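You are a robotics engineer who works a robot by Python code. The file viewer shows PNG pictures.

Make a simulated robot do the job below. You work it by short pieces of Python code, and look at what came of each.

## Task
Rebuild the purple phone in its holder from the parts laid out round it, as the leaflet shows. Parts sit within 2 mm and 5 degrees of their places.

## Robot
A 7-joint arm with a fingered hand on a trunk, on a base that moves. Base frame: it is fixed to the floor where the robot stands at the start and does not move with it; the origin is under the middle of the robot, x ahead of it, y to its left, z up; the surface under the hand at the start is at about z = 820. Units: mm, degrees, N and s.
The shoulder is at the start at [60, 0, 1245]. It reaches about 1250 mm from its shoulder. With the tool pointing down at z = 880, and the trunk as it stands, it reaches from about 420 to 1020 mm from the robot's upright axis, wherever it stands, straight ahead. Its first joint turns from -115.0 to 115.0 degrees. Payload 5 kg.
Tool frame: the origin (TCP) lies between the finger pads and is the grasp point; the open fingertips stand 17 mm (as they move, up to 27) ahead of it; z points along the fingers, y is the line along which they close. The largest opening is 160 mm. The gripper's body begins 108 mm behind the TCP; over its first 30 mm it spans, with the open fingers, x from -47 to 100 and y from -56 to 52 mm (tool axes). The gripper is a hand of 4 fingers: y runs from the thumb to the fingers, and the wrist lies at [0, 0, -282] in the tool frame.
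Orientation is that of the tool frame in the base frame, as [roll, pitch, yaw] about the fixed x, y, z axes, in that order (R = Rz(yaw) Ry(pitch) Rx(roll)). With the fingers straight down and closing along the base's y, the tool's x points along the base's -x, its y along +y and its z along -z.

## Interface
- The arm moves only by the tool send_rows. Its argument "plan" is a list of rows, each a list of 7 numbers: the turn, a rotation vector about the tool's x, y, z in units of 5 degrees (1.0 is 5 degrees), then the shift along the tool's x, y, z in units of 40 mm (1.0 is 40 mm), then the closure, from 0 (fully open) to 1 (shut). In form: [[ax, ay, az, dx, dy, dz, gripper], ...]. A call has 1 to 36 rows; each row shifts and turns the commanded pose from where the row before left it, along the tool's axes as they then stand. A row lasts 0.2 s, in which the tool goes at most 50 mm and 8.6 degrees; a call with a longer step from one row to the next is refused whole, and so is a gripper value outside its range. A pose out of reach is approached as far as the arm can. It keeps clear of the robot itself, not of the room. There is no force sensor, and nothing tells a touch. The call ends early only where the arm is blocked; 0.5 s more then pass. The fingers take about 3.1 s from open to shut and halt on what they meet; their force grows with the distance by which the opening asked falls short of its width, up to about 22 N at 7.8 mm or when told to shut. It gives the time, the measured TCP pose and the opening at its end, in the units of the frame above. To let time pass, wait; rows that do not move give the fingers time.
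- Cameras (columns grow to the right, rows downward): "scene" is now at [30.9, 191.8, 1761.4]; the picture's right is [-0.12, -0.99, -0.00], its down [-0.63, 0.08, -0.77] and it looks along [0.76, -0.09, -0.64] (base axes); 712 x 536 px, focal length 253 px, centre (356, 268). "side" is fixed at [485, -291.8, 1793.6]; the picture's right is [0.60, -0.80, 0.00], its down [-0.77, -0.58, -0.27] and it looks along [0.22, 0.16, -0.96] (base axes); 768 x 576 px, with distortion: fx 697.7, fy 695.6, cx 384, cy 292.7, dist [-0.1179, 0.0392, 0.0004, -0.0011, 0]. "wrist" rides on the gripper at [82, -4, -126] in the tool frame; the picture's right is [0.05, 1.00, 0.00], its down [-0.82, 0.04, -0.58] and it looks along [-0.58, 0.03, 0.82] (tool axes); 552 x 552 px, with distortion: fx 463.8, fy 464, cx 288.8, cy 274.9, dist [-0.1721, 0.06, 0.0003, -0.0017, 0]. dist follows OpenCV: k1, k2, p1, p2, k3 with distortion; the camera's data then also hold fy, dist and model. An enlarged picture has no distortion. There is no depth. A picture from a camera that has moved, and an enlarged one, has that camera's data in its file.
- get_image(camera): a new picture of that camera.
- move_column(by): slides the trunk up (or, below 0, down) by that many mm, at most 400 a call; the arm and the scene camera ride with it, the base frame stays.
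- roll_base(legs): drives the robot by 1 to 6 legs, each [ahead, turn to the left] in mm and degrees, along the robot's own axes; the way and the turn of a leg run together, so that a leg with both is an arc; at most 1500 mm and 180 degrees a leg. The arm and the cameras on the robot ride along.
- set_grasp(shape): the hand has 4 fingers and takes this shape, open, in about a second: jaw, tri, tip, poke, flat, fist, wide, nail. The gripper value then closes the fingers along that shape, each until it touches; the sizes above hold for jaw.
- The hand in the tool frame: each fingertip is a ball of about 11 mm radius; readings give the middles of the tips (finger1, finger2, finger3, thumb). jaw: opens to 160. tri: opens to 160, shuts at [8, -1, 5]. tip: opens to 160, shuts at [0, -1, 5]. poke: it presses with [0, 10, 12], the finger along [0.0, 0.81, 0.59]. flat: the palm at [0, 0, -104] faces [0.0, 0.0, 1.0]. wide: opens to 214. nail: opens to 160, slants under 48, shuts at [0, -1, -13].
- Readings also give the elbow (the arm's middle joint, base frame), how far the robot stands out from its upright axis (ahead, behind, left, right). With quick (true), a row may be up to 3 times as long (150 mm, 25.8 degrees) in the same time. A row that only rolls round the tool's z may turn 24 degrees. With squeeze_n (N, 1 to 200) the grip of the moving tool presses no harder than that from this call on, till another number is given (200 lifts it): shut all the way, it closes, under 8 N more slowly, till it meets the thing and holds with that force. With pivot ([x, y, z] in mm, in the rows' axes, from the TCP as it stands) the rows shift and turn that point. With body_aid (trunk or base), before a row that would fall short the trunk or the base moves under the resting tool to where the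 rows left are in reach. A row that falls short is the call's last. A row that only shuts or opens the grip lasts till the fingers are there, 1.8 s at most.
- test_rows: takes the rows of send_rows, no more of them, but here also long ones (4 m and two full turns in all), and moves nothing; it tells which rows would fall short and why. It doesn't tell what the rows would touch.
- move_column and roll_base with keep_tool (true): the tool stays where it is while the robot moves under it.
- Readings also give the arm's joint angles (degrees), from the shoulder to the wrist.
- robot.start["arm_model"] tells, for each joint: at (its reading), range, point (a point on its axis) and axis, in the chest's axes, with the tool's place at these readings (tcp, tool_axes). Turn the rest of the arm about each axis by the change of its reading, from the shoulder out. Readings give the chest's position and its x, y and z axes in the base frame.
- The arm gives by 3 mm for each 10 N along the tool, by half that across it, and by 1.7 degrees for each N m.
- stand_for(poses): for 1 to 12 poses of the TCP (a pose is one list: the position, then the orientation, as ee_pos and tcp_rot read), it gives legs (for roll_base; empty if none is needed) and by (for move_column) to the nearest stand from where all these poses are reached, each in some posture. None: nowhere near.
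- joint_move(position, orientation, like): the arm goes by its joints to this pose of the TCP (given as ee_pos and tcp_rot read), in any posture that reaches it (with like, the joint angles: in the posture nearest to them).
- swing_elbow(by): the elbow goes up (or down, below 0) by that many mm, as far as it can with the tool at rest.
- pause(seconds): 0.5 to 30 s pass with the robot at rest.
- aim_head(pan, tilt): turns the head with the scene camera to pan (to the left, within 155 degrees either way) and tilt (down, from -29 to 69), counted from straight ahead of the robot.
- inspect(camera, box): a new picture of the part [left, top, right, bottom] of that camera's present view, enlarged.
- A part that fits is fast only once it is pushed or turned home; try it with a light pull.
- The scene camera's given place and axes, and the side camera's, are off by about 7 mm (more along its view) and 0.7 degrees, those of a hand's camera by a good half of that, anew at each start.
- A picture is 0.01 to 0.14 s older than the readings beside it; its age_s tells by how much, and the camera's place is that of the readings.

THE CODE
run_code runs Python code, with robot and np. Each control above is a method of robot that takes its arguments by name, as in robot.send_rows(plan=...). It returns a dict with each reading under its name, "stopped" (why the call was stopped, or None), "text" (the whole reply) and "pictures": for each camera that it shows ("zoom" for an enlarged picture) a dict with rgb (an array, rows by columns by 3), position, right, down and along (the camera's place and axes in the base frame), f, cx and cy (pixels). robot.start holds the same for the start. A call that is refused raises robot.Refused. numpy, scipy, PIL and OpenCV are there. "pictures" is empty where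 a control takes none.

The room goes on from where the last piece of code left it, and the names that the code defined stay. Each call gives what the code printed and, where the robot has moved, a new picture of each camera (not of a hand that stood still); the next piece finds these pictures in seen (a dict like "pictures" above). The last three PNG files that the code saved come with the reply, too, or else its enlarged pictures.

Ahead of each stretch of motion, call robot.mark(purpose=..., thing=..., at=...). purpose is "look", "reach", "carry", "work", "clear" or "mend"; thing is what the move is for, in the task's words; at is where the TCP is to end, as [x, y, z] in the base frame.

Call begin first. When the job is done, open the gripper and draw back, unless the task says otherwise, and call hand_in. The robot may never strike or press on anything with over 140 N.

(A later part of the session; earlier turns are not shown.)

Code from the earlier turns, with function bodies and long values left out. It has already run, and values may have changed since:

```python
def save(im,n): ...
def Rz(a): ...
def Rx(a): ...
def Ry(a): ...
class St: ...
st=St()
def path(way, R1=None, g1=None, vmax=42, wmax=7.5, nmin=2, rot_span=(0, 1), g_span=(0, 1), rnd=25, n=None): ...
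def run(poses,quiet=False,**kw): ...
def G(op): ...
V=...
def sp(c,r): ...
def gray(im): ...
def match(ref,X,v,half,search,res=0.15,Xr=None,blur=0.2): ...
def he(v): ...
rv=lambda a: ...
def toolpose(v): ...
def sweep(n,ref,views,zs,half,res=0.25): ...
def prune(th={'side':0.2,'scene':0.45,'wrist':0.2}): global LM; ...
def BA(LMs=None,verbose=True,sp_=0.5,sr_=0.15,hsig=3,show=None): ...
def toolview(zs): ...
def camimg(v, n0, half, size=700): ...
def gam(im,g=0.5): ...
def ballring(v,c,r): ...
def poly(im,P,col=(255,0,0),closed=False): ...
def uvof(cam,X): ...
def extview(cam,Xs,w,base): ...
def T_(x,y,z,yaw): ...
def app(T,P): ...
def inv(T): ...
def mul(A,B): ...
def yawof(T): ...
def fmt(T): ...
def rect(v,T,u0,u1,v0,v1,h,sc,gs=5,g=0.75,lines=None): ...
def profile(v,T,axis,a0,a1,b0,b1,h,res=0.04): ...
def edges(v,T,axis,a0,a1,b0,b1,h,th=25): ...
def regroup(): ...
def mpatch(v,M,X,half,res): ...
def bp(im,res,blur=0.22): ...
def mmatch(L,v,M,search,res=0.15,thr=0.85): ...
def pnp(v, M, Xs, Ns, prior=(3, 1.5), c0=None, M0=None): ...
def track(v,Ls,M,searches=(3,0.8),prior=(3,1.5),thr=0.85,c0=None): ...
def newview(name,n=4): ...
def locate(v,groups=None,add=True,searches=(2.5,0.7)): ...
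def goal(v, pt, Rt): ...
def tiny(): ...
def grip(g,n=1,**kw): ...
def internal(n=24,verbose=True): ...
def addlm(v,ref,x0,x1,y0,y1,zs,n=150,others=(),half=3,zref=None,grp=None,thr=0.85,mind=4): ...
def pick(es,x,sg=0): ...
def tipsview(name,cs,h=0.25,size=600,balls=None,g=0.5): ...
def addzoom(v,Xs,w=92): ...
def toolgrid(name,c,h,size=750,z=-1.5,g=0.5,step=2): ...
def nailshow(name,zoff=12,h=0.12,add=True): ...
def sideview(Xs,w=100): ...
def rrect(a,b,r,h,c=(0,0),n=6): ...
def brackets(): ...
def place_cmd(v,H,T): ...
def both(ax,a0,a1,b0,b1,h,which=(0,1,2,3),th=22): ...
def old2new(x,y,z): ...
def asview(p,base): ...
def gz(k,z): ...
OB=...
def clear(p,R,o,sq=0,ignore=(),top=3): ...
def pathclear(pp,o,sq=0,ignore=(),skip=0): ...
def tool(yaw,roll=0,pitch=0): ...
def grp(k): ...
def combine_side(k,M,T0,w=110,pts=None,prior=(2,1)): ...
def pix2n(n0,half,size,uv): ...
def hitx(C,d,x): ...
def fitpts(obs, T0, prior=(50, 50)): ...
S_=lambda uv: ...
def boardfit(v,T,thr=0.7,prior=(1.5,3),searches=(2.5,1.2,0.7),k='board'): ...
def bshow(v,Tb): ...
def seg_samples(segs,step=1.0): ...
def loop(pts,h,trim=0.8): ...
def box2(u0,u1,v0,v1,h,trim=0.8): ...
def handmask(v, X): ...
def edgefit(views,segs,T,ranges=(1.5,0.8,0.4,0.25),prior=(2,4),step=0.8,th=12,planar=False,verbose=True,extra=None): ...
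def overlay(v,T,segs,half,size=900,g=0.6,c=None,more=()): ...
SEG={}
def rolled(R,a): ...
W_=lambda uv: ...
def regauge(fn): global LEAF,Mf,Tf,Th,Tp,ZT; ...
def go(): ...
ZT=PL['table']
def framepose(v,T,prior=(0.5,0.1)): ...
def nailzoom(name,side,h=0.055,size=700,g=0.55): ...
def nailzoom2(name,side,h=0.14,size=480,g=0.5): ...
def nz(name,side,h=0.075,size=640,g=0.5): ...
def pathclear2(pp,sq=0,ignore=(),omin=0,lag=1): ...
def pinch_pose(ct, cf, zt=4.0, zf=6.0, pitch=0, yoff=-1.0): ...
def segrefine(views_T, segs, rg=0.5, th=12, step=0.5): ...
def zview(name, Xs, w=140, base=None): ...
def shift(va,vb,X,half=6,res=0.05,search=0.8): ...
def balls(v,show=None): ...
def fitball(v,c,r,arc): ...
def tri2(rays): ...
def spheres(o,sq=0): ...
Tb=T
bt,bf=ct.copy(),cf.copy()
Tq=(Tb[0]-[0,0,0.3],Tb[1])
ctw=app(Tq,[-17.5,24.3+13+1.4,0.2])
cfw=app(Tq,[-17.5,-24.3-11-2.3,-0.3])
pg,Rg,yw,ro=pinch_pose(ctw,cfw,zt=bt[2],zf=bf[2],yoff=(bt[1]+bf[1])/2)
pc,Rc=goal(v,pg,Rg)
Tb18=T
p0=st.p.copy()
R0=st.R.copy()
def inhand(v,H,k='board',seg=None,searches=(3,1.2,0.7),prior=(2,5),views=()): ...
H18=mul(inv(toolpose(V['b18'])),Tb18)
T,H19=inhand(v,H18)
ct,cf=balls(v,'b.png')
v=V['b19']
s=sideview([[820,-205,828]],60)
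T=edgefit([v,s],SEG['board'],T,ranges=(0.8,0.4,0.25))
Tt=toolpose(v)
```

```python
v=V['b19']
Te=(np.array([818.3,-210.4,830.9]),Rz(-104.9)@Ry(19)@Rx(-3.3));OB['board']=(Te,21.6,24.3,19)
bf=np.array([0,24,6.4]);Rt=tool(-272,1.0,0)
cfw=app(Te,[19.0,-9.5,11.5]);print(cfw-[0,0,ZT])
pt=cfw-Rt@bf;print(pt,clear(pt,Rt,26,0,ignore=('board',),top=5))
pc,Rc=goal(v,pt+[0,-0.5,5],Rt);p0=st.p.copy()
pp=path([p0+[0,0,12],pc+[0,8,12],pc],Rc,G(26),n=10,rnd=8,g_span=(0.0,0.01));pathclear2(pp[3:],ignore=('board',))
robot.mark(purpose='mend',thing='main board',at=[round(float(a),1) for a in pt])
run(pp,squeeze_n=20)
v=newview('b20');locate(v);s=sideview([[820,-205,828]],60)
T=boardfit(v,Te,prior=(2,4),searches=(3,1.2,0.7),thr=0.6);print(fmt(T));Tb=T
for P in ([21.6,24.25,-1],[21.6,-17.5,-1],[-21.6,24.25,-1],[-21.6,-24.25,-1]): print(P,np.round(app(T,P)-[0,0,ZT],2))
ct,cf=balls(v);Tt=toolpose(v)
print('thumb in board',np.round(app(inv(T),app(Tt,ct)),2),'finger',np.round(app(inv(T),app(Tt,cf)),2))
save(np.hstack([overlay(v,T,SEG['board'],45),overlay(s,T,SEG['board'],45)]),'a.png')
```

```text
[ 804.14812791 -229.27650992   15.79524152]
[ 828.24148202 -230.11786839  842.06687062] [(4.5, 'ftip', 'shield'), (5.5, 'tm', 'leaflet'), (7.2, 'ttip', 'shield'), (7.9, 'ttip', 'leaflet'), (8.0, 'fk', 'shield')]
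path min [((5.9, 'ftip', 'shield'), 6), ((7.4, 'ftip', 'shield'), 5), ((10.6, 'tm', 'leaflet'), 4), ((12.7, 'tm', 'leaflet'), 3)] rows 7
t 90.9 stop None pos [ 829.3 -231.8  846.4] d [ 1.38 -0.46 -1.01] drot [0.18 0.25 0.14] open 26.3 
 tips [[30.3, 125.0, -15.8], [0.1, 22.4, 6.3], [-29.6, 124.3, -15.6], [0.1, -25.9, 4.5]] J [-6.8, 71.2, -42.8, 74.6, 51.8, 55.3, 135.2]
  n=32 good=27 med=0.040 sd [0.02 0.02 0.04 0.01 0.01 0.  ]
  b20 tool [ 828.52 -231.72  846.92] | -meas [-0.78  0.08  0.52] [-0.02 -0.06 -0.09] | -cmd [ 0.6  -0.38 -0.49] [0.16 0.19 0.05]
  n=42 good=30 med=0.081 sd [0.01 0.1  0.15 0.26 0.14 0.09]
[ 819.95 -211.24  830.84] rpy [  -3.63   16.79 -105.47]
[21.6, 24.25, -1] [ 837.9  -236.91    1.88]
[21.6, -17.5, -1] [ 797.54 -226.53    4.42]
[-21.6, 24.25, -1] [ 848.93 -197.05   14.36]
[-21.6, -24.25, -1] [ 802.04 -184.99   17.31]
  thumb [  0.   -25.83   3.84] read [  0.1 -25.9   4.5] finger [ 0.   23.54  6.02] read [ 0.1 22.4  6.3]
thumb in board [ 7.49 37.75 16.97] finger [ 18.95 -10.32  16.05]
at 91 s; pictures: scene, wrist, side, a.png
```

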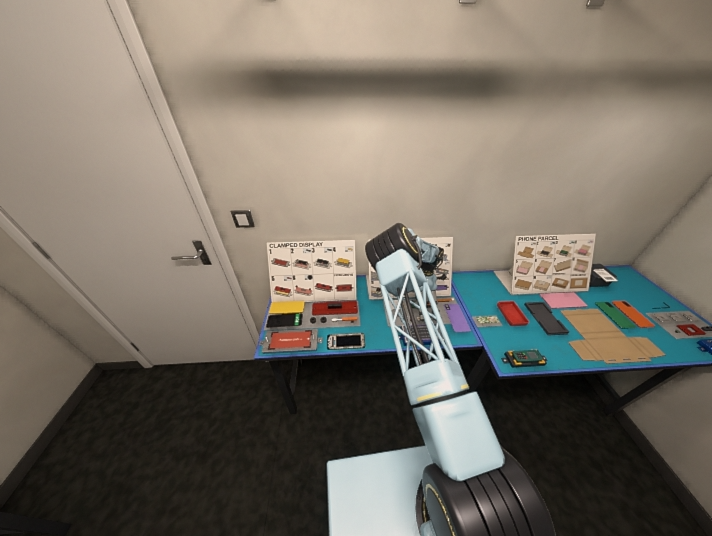

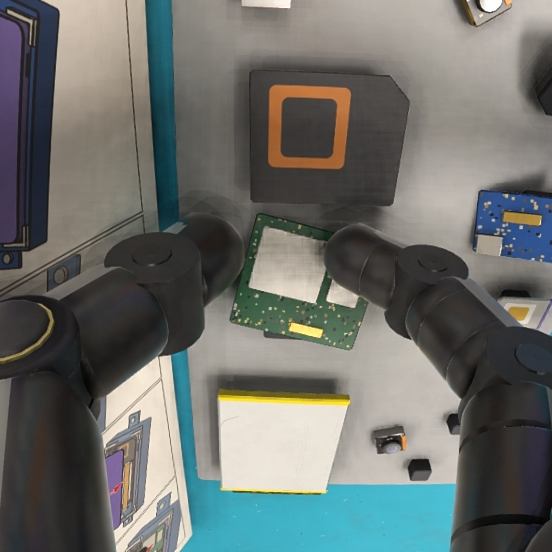

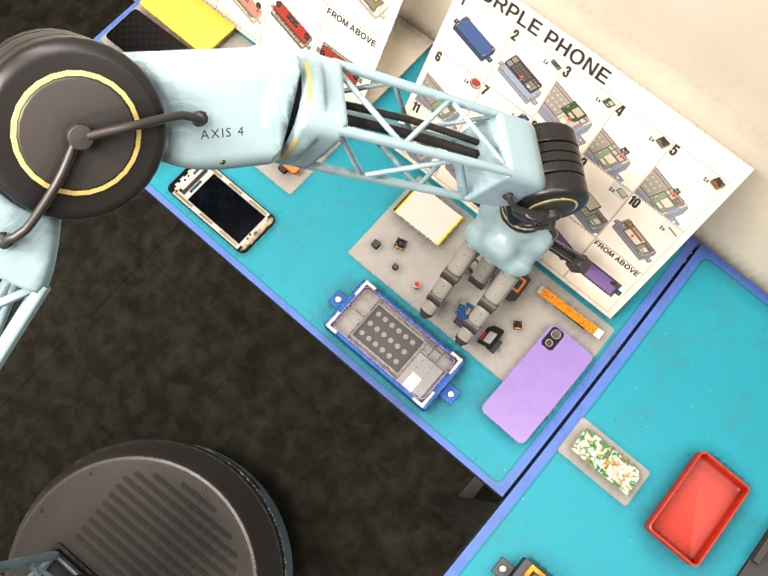

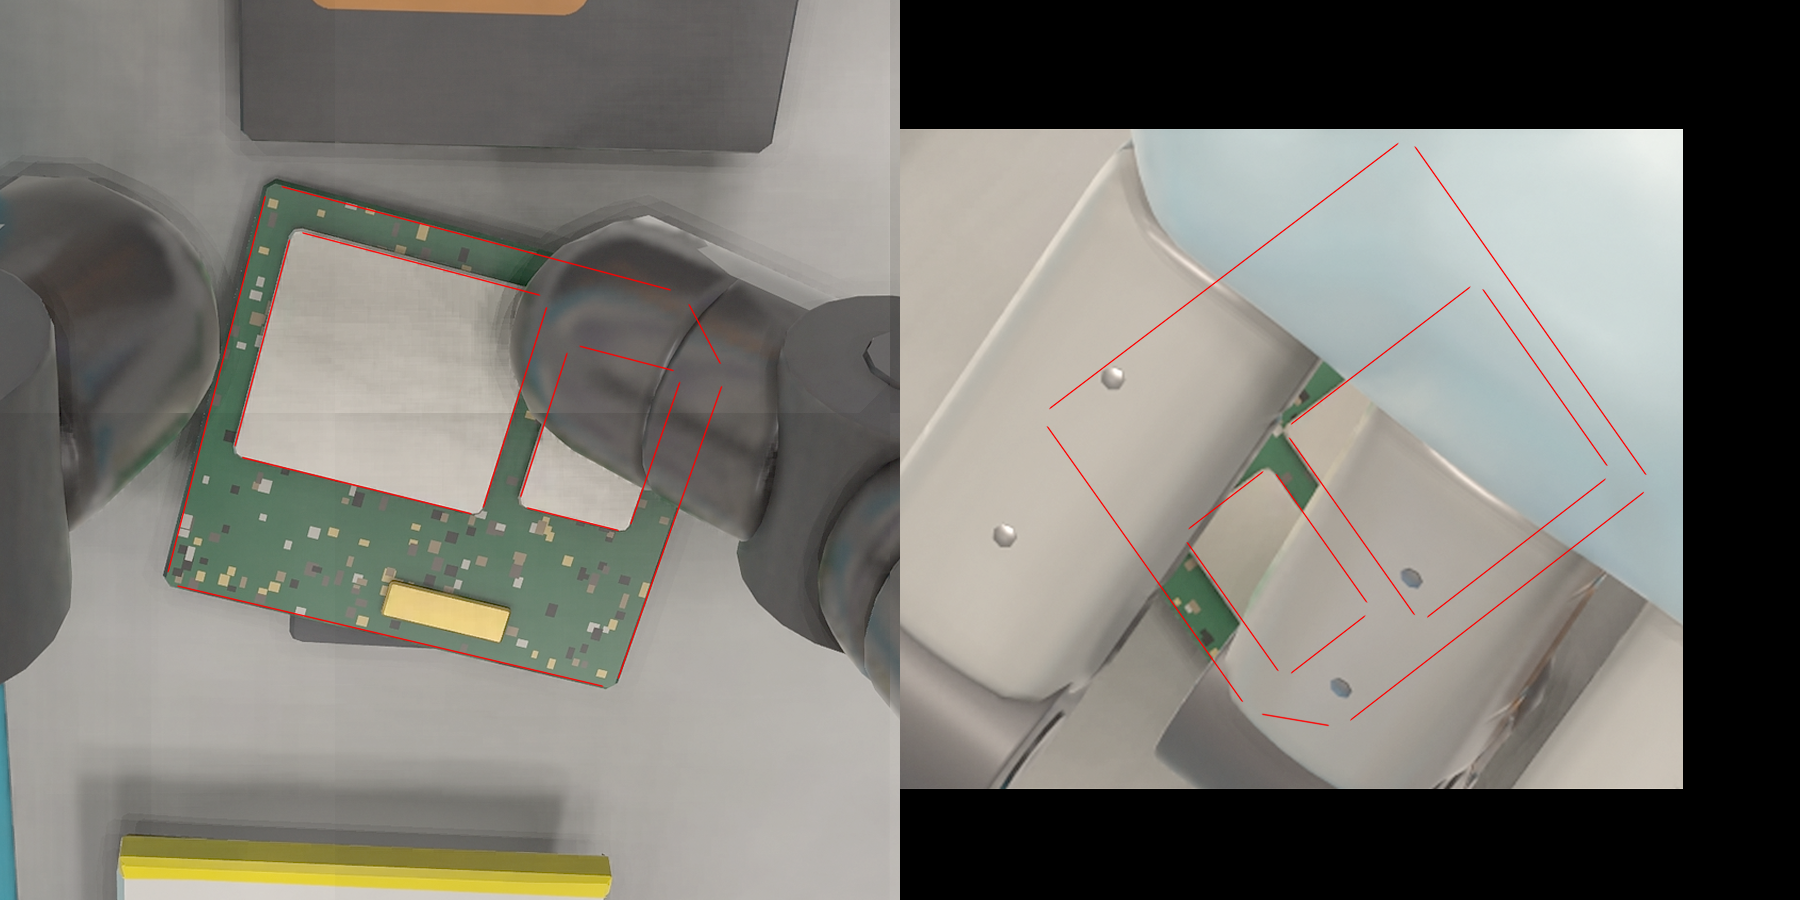

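```python
v=V['b20'];Tt=toolpose(v);print(app(Tt,cf)-[0,0,ZT])
Rt=tool(-272,-1.0,0);bf=cf.copy()
tA=np.array([805.0,-231.0,ZT+14.0])-Rt@bf;tB=tA+[0.6,7.0,-0.2]
pA,Rc=goal(v,tA,Rt);pB=goal(v,tB,Rt)[0]
robot.mark(purpose='mend',thing='main board',at=[round(float(a),1) for a in tB])
run(path([pA,pB],Rc,n=7,rnd=1.5,rot_span=(0,0.4)))
v=newview('b21');locate(v);s=sideview([[820,-205,828]],60)
ct,cf=balls(v);Tt=toolpose(v);print(app(Tt,cf)-[0,0,ZT])
save(gam(v.ortho(780,860,-250,-165,ZT+9.9,10),0.7),'a.png')
```

```text
[ 804.88513614 -230.89915591   21.03176361]
t 92.7 stop None pos [ 828.2 -228.8  844.3] d [-0.22 -4.36  3.29] drot [-0.14  0.3   0.35] open 24.9 
 tips [[30.3, 125.0, -15.8], [0.1, 22.4, 6.3], [-29.6, 124.3, -15.6], [0.1, -25.9, 4.5]] J [-7.8, 70.6, -42.9, 76.8, 53.6, 52.6, 133.5]
  n=29 good=23 med=0.035 sd [0.02 0.02 0.05 0.01 0.02 0.  ]
  b21 tool [ 827.95 -227.9   844.36] | -meas [-0.25  0.9   0.06] [ 0.02  0.02 -0.01] | -cmd [-0.46 -3.46  3.34] [-0.12  0.32  0.34]
  thumb [  0.   -25.84   4.06] read [  0.1 -25.9   4.5] finger [ 0.   23.21  6.28] read [ 0.1 22.4  6.3]
[ 804.85105226 -227.23933171   17.43392474]
at 93 s; pictures: scene, wrist, side, a.png
```

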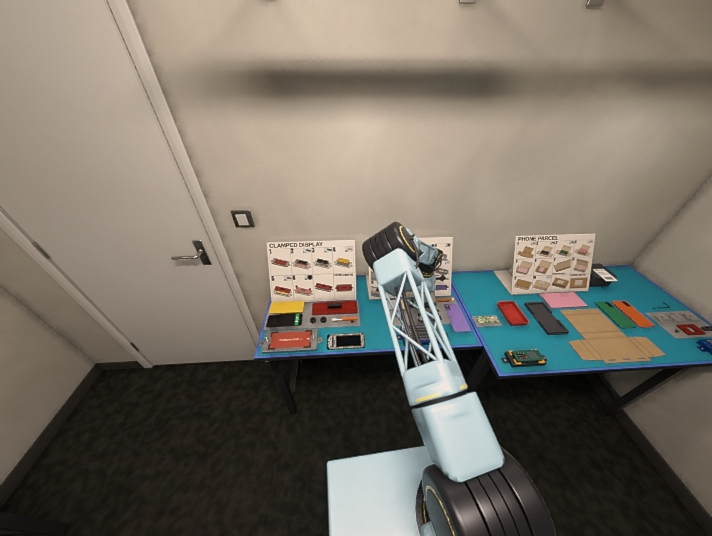

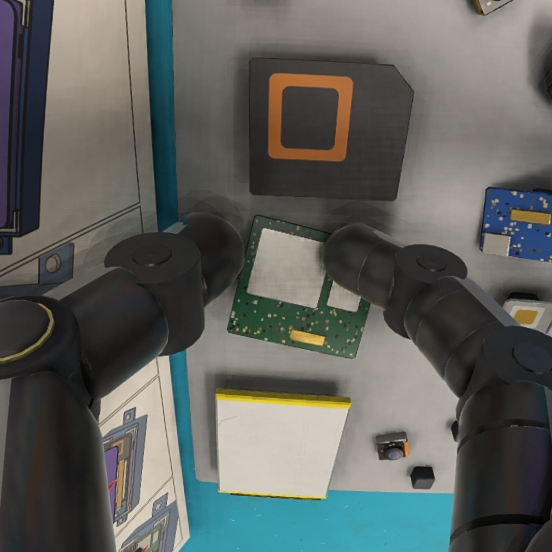

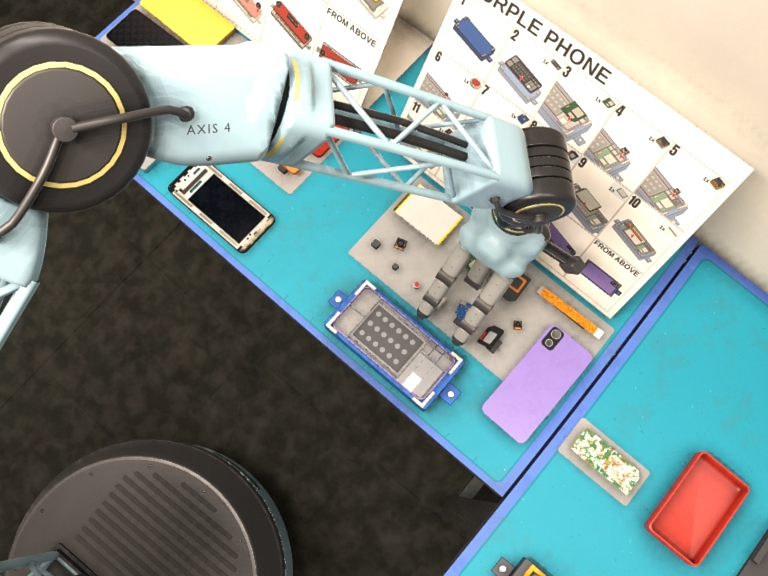

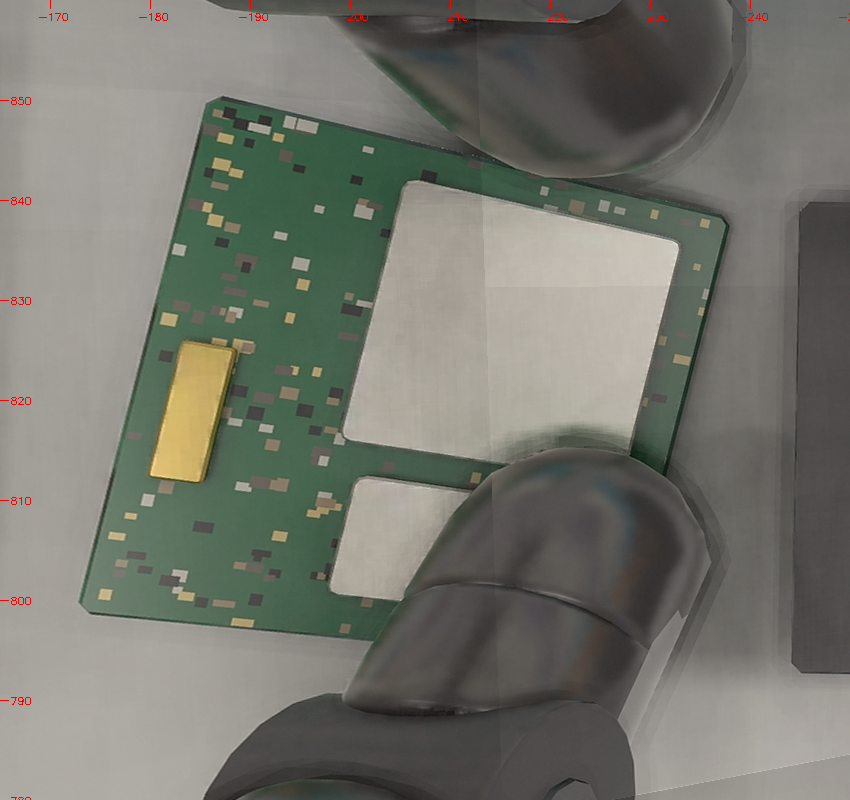

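```python
v=V['b21']
best=None
for tl,ro_ in ((20,-3),(24,0),(28,3)):
    T=boardfit(v,(np.array([820,-209,832.]),Rz(-104)@Ry(tl)@Rx(ro_)),prior=(2,4),searches=(4,2.5,1.2,0.7),thr=0.6);print(fmt(T))
Tb=T
for P in ([21.6,24.25,-1],[21.6,-17.5,-1],[-21.6,24.25,-1],[-21.6,-24.25,-1]): print(P,np.round(app(T,P)-[0,0,ZT],2))
print('thumb in board',np.round(app(inv(T),app(Tt,ct)),2),'finger',np.round(app(inv(T),app(Tt,cf)),2))
print([ (x_,np.round(T[0][2]-1/T[1][2,2]-(T[1][0,2]*(x_-T[0][0])+T[1][1,2]*(y_-T[0][1]))/T[1][2,2]-ZT,1)) for x_,y_ in ((807,-207),(820,-208),(835,-209))])
save(np.hstack([overlay(v,T,SEG['board'],45),overlay(s,T,SEG['board'],45)]),'a.png')
save(tipsview('b21',[ct,cf],h=0.15,size=700,balls=[cf,cf,cf,ct]),'b.png')
```

```text
n=42 good=34 med=0.057 sd [0.01 0.1  0.14 0.36 0.2  0.12]
[ 820.   -209.4   832.55] rpy [  -0.25   26.35 -104.27]
  n=42 good=34 med=0.060 sd [0.01 0.1  0.14 0.36 0.2  0.12]
[ 819.99 -209.46  832.65] rpy [  -0.27   26.07 -104.26]
  n=42 good=34 med=0.059 sd [0.01 0.1  0.14 0.37 0.2  0.12]
[ 819.99 -209.44  832.62] rpy [  -0.28   26.14 -104.26]
[21.6, 24.25, -1] [ 838.83 -233.73    1.81]
[21.6, -17.5, -1] [ 798.35 -223.53    1.99]
[-21.6, 24.25, -1] [ 848.39 -196.14   20.84]
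[-21.6, -24.25, -1] [ 801.36 -184.3    21.05]
thumb in board [ 5.71 37.49 11.96] finger [ 16.59 -10.35  13.77]
[(807, np.float64(10.9)), (820, np.float64(11.9)), (835, np.float64(13.2))]
at 93 s; pictures: a.png, b.png
```

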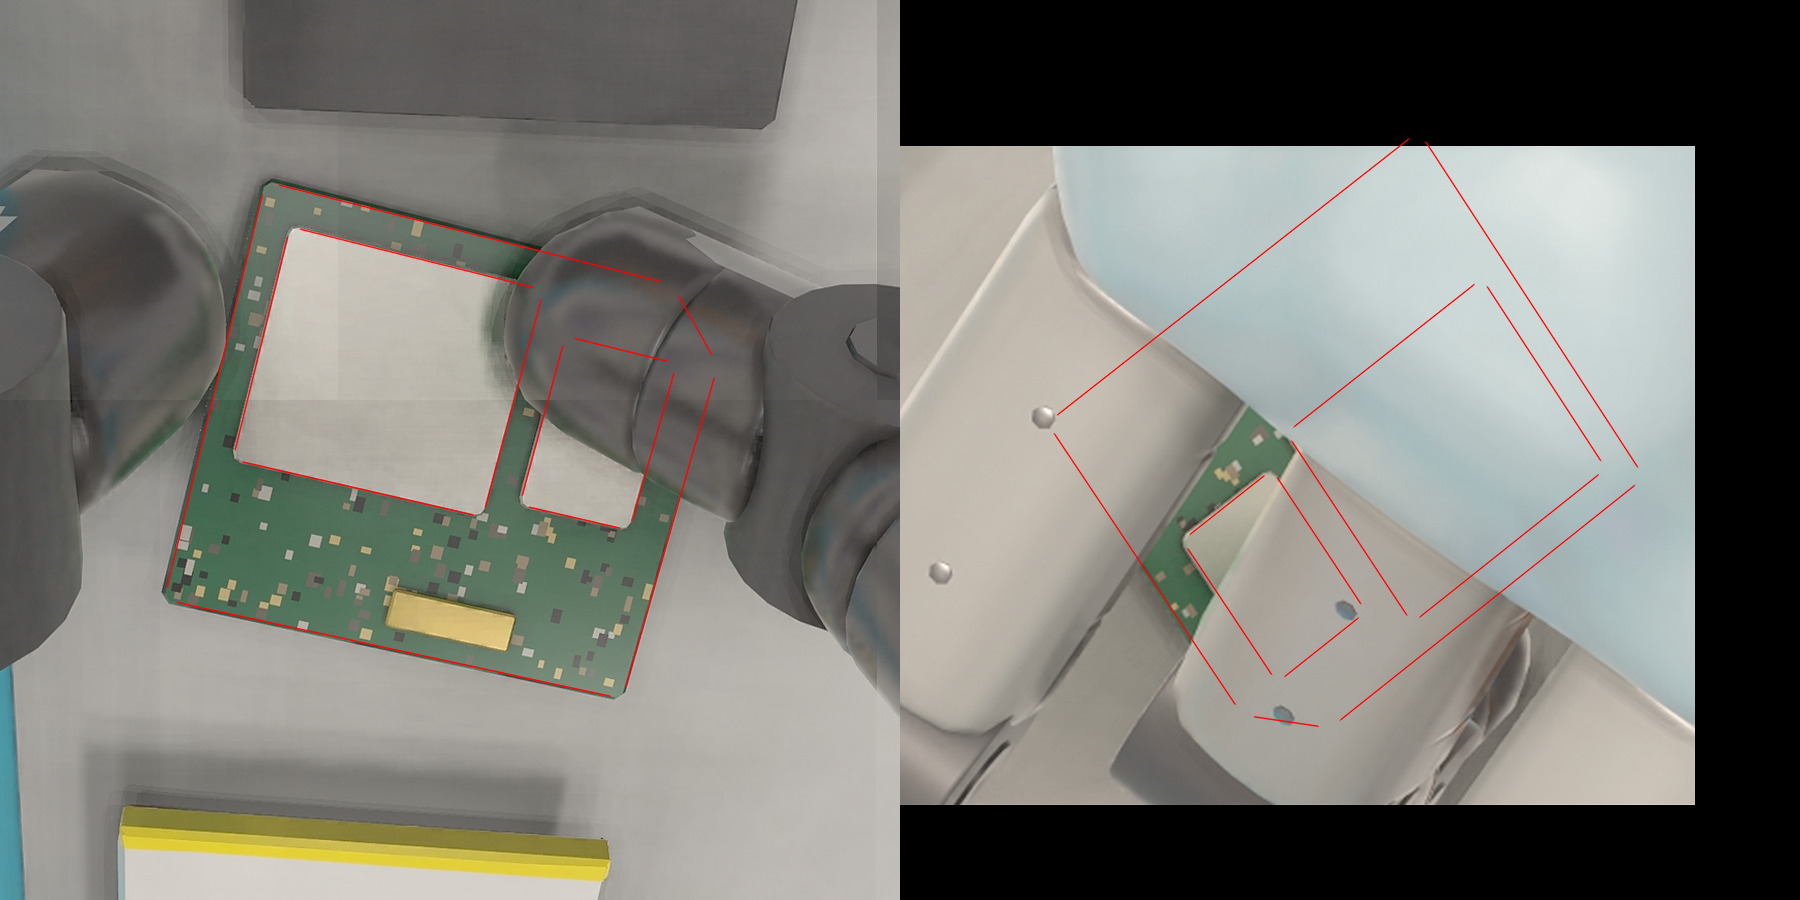

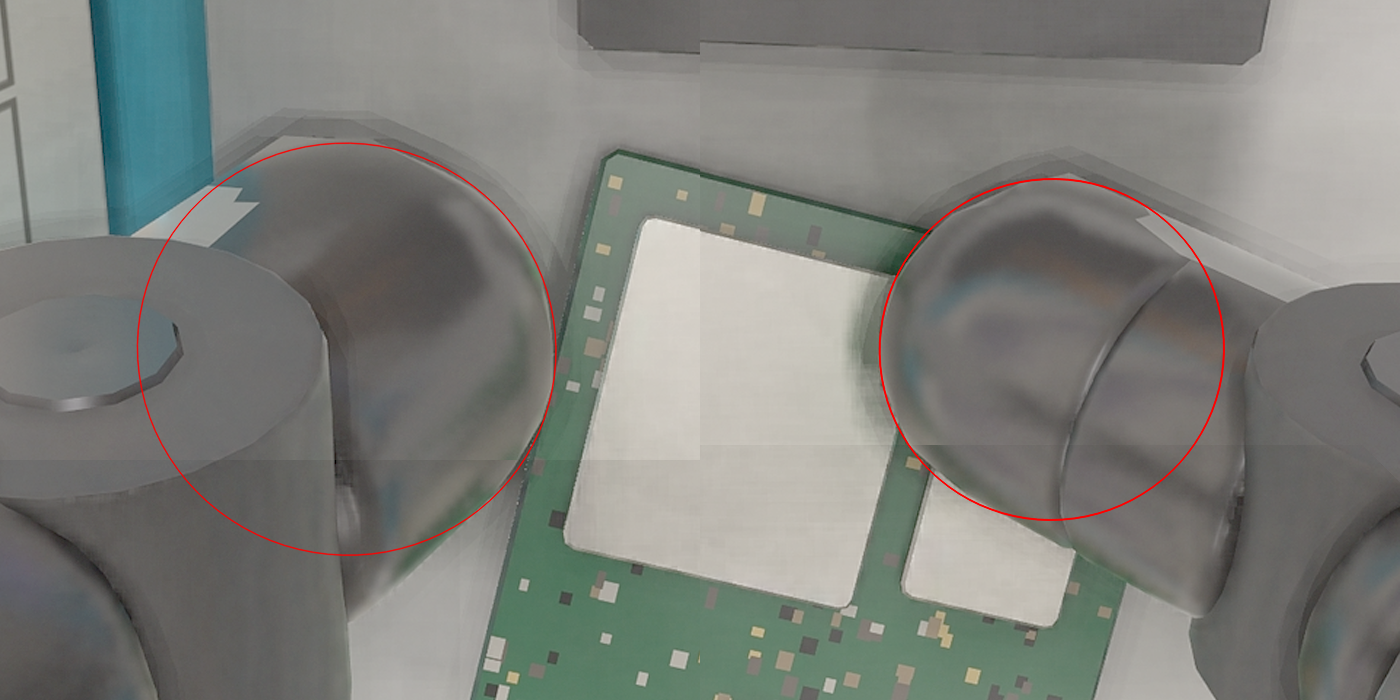

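```python
p0=st.p.copy()
robot.mark(purpose='mend',thing='main board',at=[828.3,-222.8,844.0])
run([(p0+np.array(d),st.R,st.g) for d in ([0,0,1.2],[0,0.2,2.5],[0,1.0,3.0],[0.1,2.0,3.2])])
v=newview('b22');locate(v);s=sideview([[820,-205,828]],60)
ct,cf=balls(v);Tt=toolpose(v);print(app(Tt,cf)-[0,0,ZT])
for dy,tl in ((1,27),(4,33)):
    T=boardfit(v,(Tb[0]+[0,dy,(tl-26)*0.33],Rz(-104)@Ry(tl)),prior=(2,4),searches=(4,2.5,1.2,0.7),thr=0.6);print(fmt(T))
print('finger',np.round(app(inv(T),app(Tt,cf)),2))
save(np.hstack([overlay(v,T,SEG['board'],45),overlay(s,T,SEG['board'],45)]),'a.png')
```

```text
t 93.8 stop None pos [ 829.3 -224.6  845.1] d [ 0.78 -2.16  0.89] drot [-0.04  0.2   0.35] open 26.1 
 tips [[30.3, 125.0, -15.8], [0.0, 23.6, 5.8], [-29.6, 124.3, -15.6], [0.1, -25.9, 4.5]] J [-8.0, 70.4, -42.9, 77.0, 53.6, 52.5, 133.6]
  n=35 good=28 med=0.045 sd [0.02 0.02 0.04 0.01 0.02 0.  ]
  b22 tool [ 828.78 -224.16  846.01] | -meas [-0.52  0.44  0.91] [-0.03  0.09 -0.01] | -cmd [ 0.27 -1.72  1.8 ] [-0.07  0.29  0.34]
  thumb [  0.   -25.81   3.88] read [  0.1 -25.9   4.5] finger [ 0.   24.45  6.48] read [ 0.  23.6  5.8]
[ 804.45172525 -223.46283085   18.84743811]
  n=42 good=37 med=0.048 sd [0.01 0.09 0.13 0.38 0.22 0.13]
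[ 819.88 -208.65  832.93] rpy [  -0.25   27.81 -104.03]
  n=42 good=37 med=0.048 sd [0.01 0.09 0.12 0.39 0.22 0.14]
[ 819.88 -208.63  832.9 ] rpy [  -0.24   27.92 -104.04]
finger [ 13.1  -11.43  13.96]
at 94 s; pictures: scene, wrist, side, a.png
```

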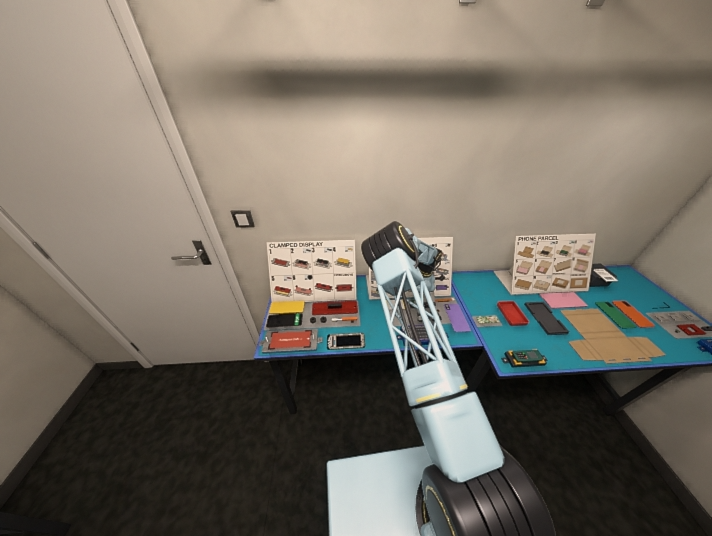

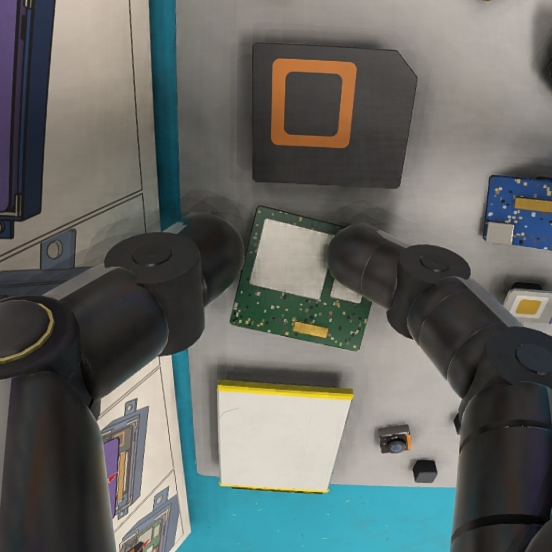

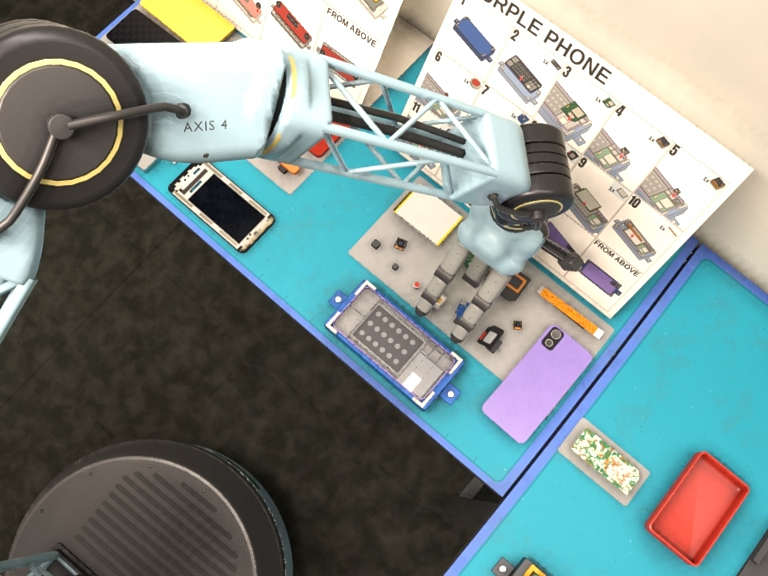

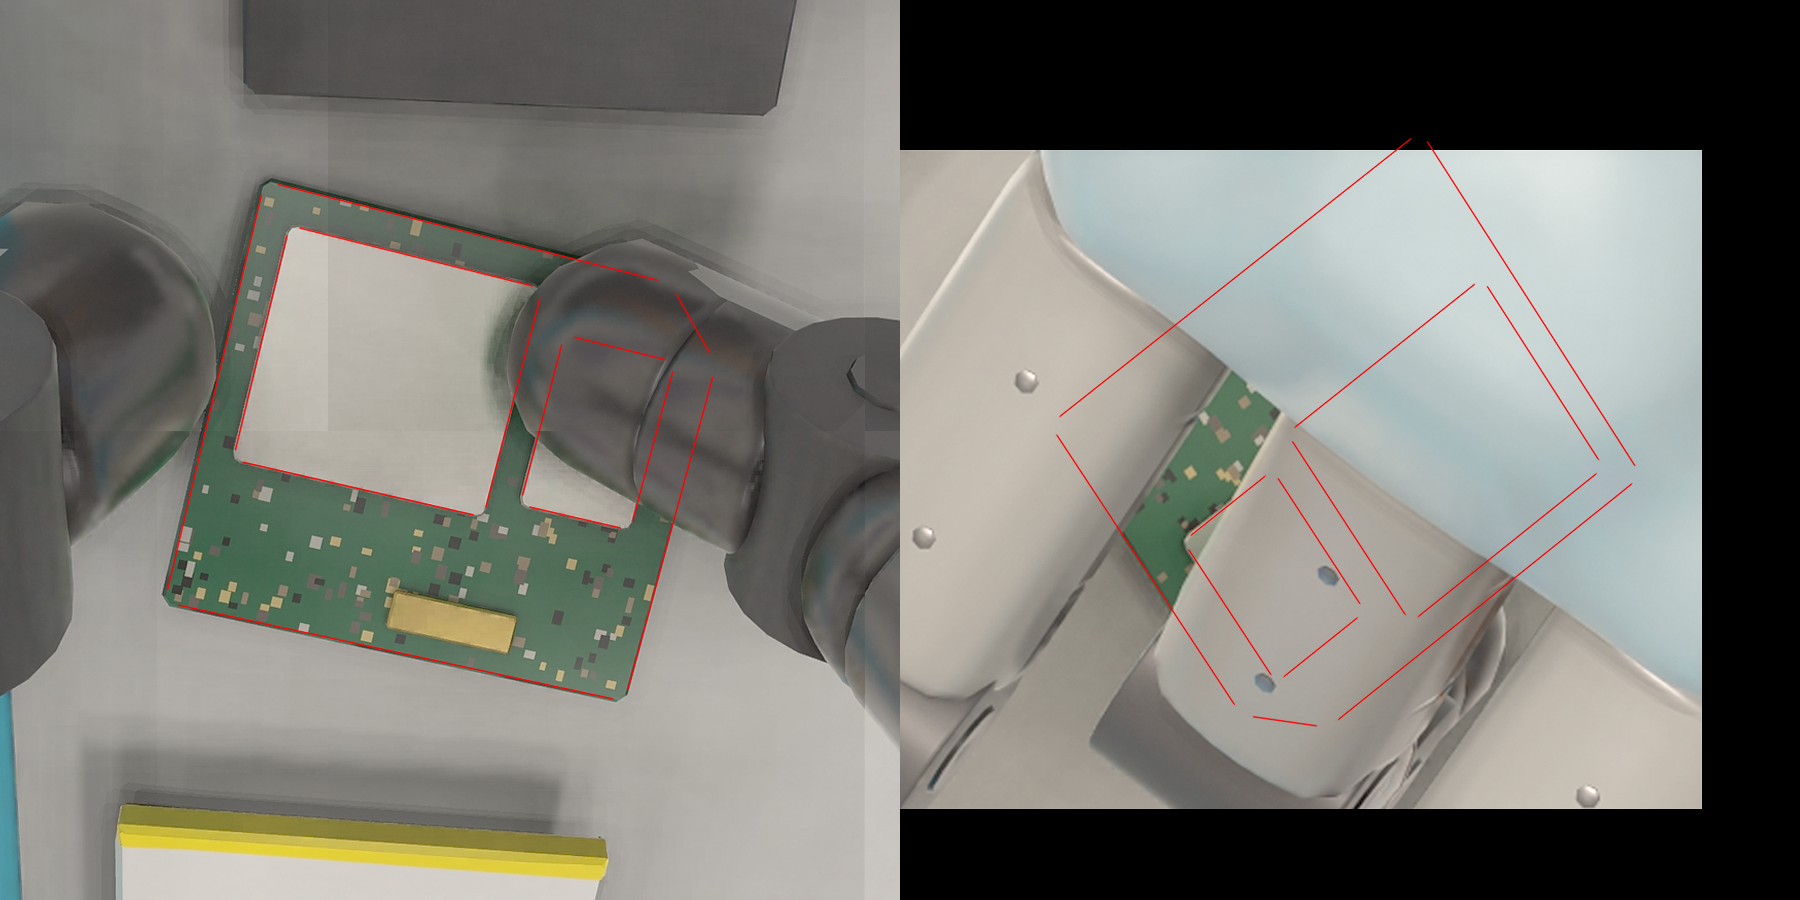

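```python
v=V['b20'];Rt=tool(-272,-1.0,0);bf=np.array([0,23.7,6.2])
tH=np.array([811.0,-233.3,ZT+19.0])-Rt@bf;pH,Rc=goal(v,tH,Rt);p0=st.p.copy()
print(clear(tH-[0,0,5],Rt,26,0,ignore=('board',),top=4))
robot.mark(purpose='mend',thing='main board',at=[round(float(a),1) for a in tH])
run(path([p0+[0,-3,4.0],pH+[-1,1,2],pH],Rc,n=6,rnd=3))
v=newview('b23');locate(v);s=sideview([[820,-205,828]],60)
ct,cf=balls(v);Tt=toolpose(v);print(app(Tt,cf)-[0,0,ZT],app(Tt,ct)-[0,0,ZT])
T=boardfit(v,(np.array([820,-209.3,831.3]),Rz(-104)@Ry(20)@Rx(-3.5)),prior=(2,4),searches=(4,2.5,1.2,0.7),thr=0.6);print(fmt(T));Tb=T
for P in ([21.6,24.25,-1],[21.6,-3,-1],[21.6,-17.5,-1]): print(P,np.round(app(T,P)-[0,0,ZT],2))
print('finger',np.round(app(inv(T),app(Tt,cf)),2))
save(np.hstack([overlay(v,T,SEG['board'],45),overlay(s,T,SEG['board'],45)]),'a.png')
```

```text
[(0.2, 'ftip', 'shield'), (1.9, 'tm', 'leaflet'), (1.9, 'ttip', 'leaflet'), (3.4, 'tk', 'leaflet')]
t 95.6 stop None pos [ 833.9 -234.   845.7] d [-0.07 -0.25 -0.69] drot [0.16 0.19 0.05] open 25.1 
 tips [[30.3, 125.0, -15.8], [0.0, 22.7, 6.4], [-29.6, 124.3, -15.6], [0.1, -25.9, 4.5]] J [-6.9, 70.9, -42.8, 75.5, 53.5, 53.2, 133.8]
  n=29 good=22 med=0.035 sd [0.02 0.02 0.06 0.01 0.02 0.01]
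  b23 tool [ 834.26 -233.72  846.21] | -meas [0.36 0.28 0.51] [-0.02 -0.04  0.12] | -cmd [ 0.29  0.03 -0.19] [0.14 0.15 0.16]
  thumb [  0.   -25.91   3.91] read [  0.1 -25.9   4.5] finger [ 0.   23.91  6.84] read [ 0.  22.7  6.4]
[ 810.48991825 -232.9387402    18.64065738] [ 860.22418852 -234.57324779   22.47879577]
  n=40 good=26 med=0.090 sd [0.01 0.11 0.14 0.2  0.12 0.08]
[ 820.11 -208.01  831.71] rpy [  -2.15   12.19 -103.32]
[21.6, 24.25, -1] [ 838.88 -233.74    4.99]
[21.6, -3, -1] [ 812.33 -227.67    5.99]
[21.6, -17.5, -1] [ 798.21 -224.45    6.53]
finger [24.35 -4.09 12.5 ]
at 96 s; pictures: scene, wrist, side, a.png
```

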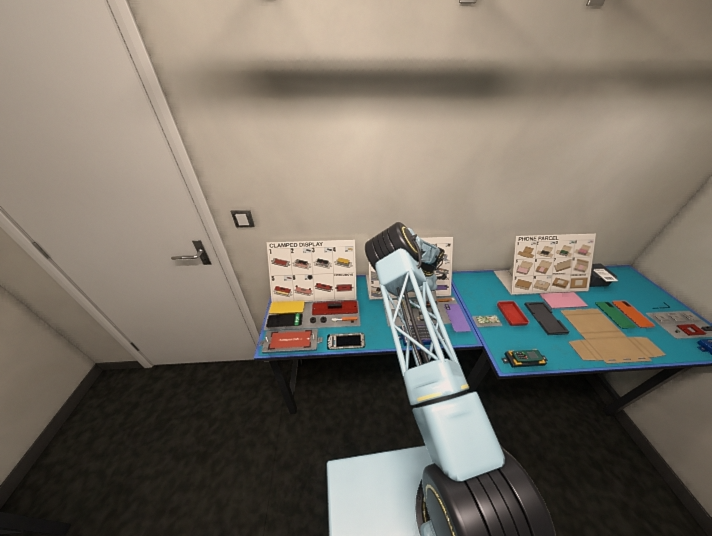

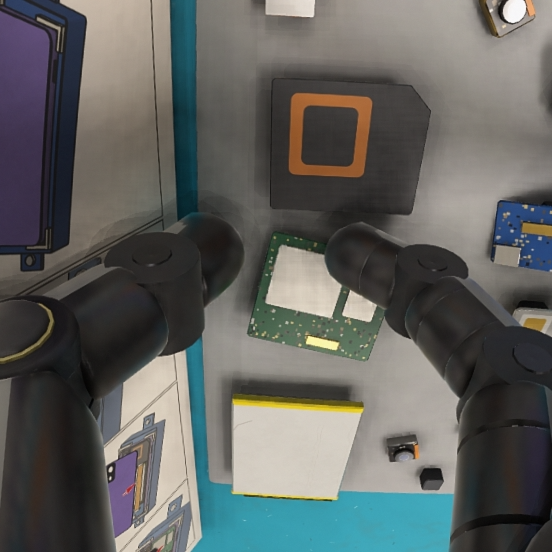

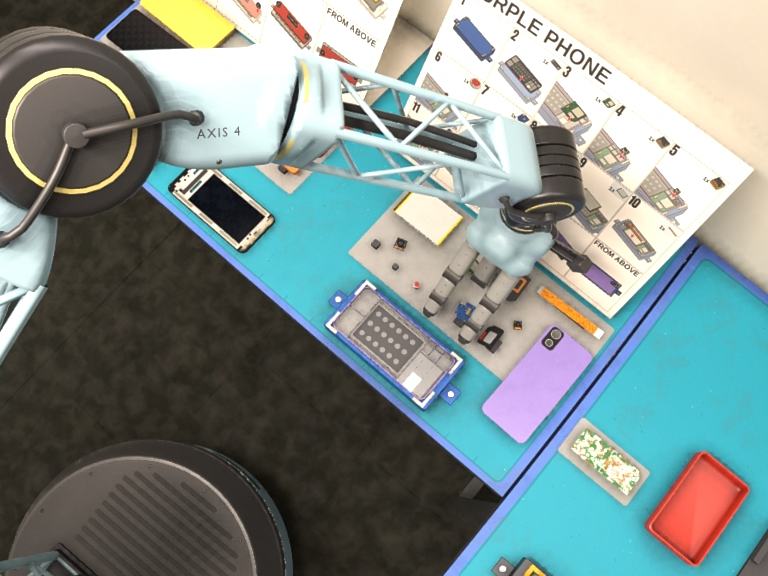

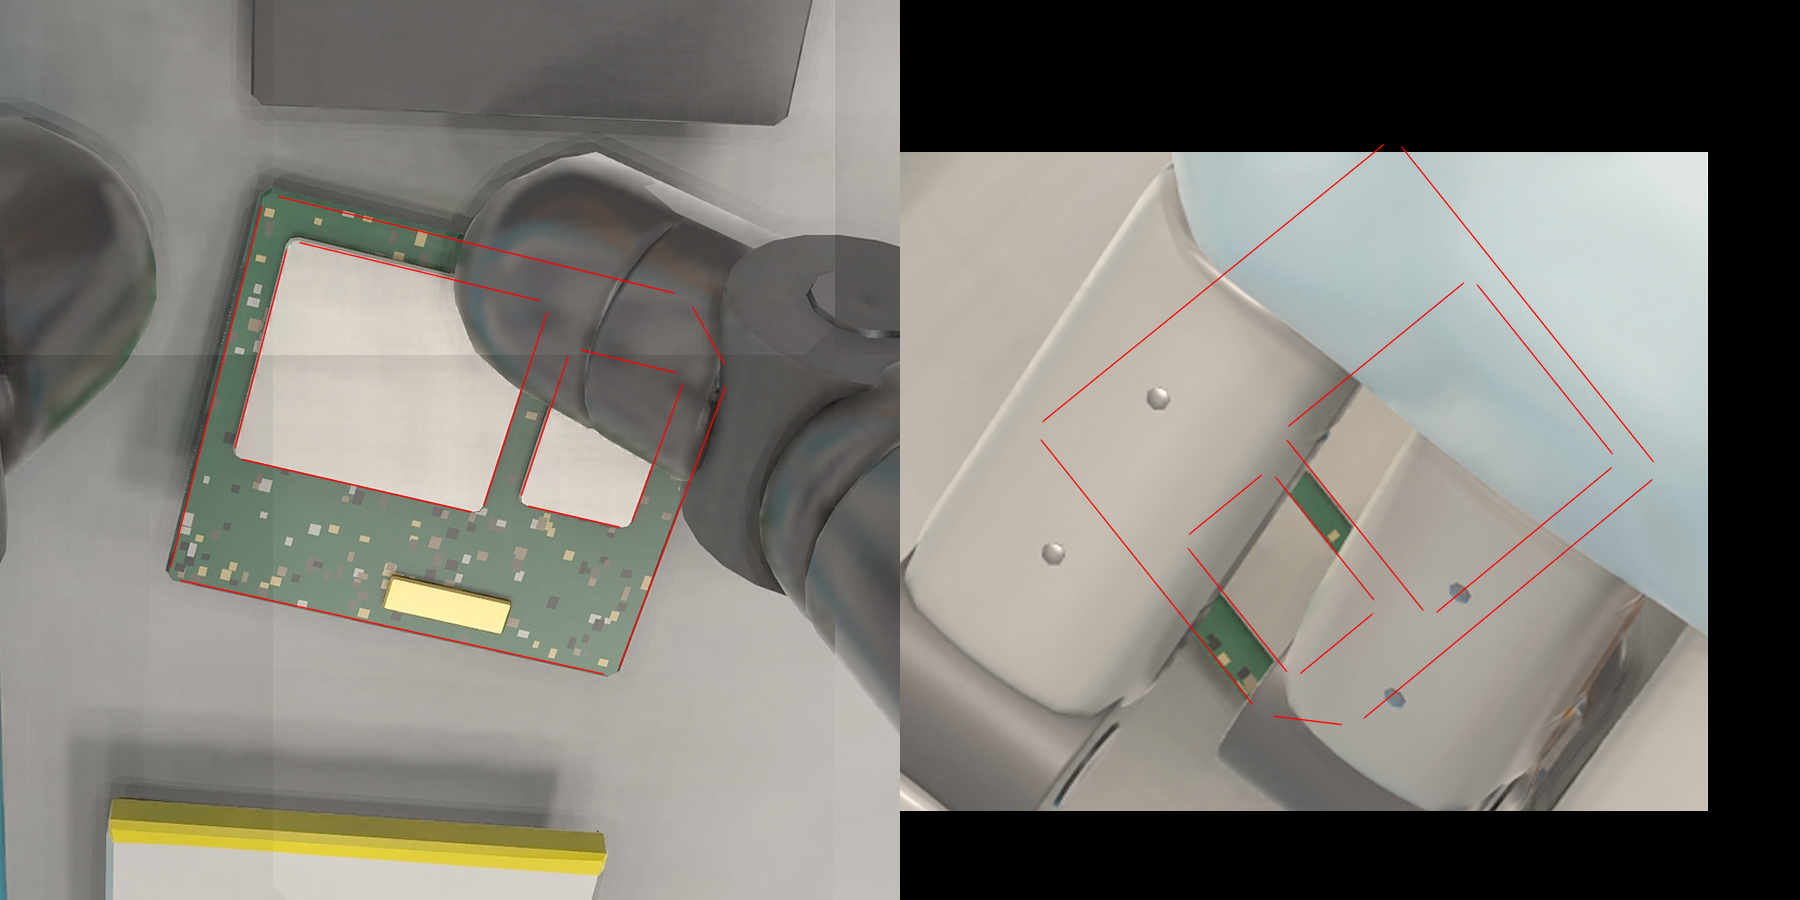

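```python
v=V['b23'];Tt=toolpose(v);bf=np.array([0,23.8,6.5]);Rt=Tt[1]
w=[np.array(q)+[0,0,ZT]-Rt@bf for q in ([811.2,-236.6,20.2],[811.2,-236.6,21.2],[811.6,-229.6,21.2])]
c=[goal(v,q,Rt)[0] for q in w];print(clear(w[0],Rt,26,0,ignore=('board',),top=3))
robot.mark(purpose='mend',thing='main board',at=[round(float(a),1) for a in w[-1]])
p0=st.p.copy()
pp=[(p0+(c[0]-p0)*e,st.R,st.g) for e in (0.35,0.8,1.0)]+[(c[1],st.R,st.g)]+[(c[1]+(c[2]-c[1])*e,st.R,st.g) for e in (0.08,0.25,0.5,0.75,0.92,1.0)]
run(pp)
v=newview('b24');locate(v);s=sideview([[820,-205,828]],60)
ct,cf=balls(v);Tt=toolpose(v);print(app(Tt,cf)-[0,0,ZT],app(Tt,ct)-[0,0,ZT])
T=boardfit(v,(np.array([820.3,-204.5,831.2]),Rz(-101)),prior=(2,3),searches=(4,2.5,1.2,0.7),thr=0.6);print(fmt(T));Tb=T
print('finger',np.round(app(inv(T),app(Tt,cf)),2))
save(np.hstack([overlay(v,T,SEG['board'],45),overlay(s,T,SEG['board'],45)]),'a.png')
```

```text
[(1.0, 'ftip', 'shield'), (4.8, 'tm', 'leaflet'), (4.8, 'ttip', 'leaflet')]
t 98.0 stop None pos [ 835.8 -230.5  848. ] d [ 0.82 -0.1  -0.61] drot [0.16 0.19 0.05] open 25.1 
 tips [[30.3, 125.0, -15.8], [0.0, 22.7, 6.4], [-29.6, 124.3, -15.6], [0.1, -25.9, 4.5]] J [-7.2, 70.8, -42.8, 75.5, 53.3, 53.2, 134.2]
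  n=33 good=26 med=0.043 sd [0.02 0.02 0.05 0.01 0.02 0.01]
  b24 tool [ 835.65 -229.98  847.48] | -meas [-0.15  0.52 -0.52] [-0.04 -0.07  0.13] | -cmd [ 0.67  0.42 -1.13] [0.12 0.12 0.18]
  thumb [  0.   -25.91   3.9 ] read [  0.1 -25.9   4.5] finger [ 0.   23.97  6.84] read [ 0.  22.7  6.4]
[ 811.82443009 -229.20707844   19.90414077] [ 861.61440027 -230.8293299    23.77277891]
  n=37 good=26 med=0.080 sd [0.02 0.11 0.14 0.15 0.11 0.07]
[ 821.33 -203.16  831.51] rpy [  -0.09   -1.07 -106.28]
finger [27.82 -1.84  8.17]
at 98 s; pictures: scene, wrist, side, a.png
```

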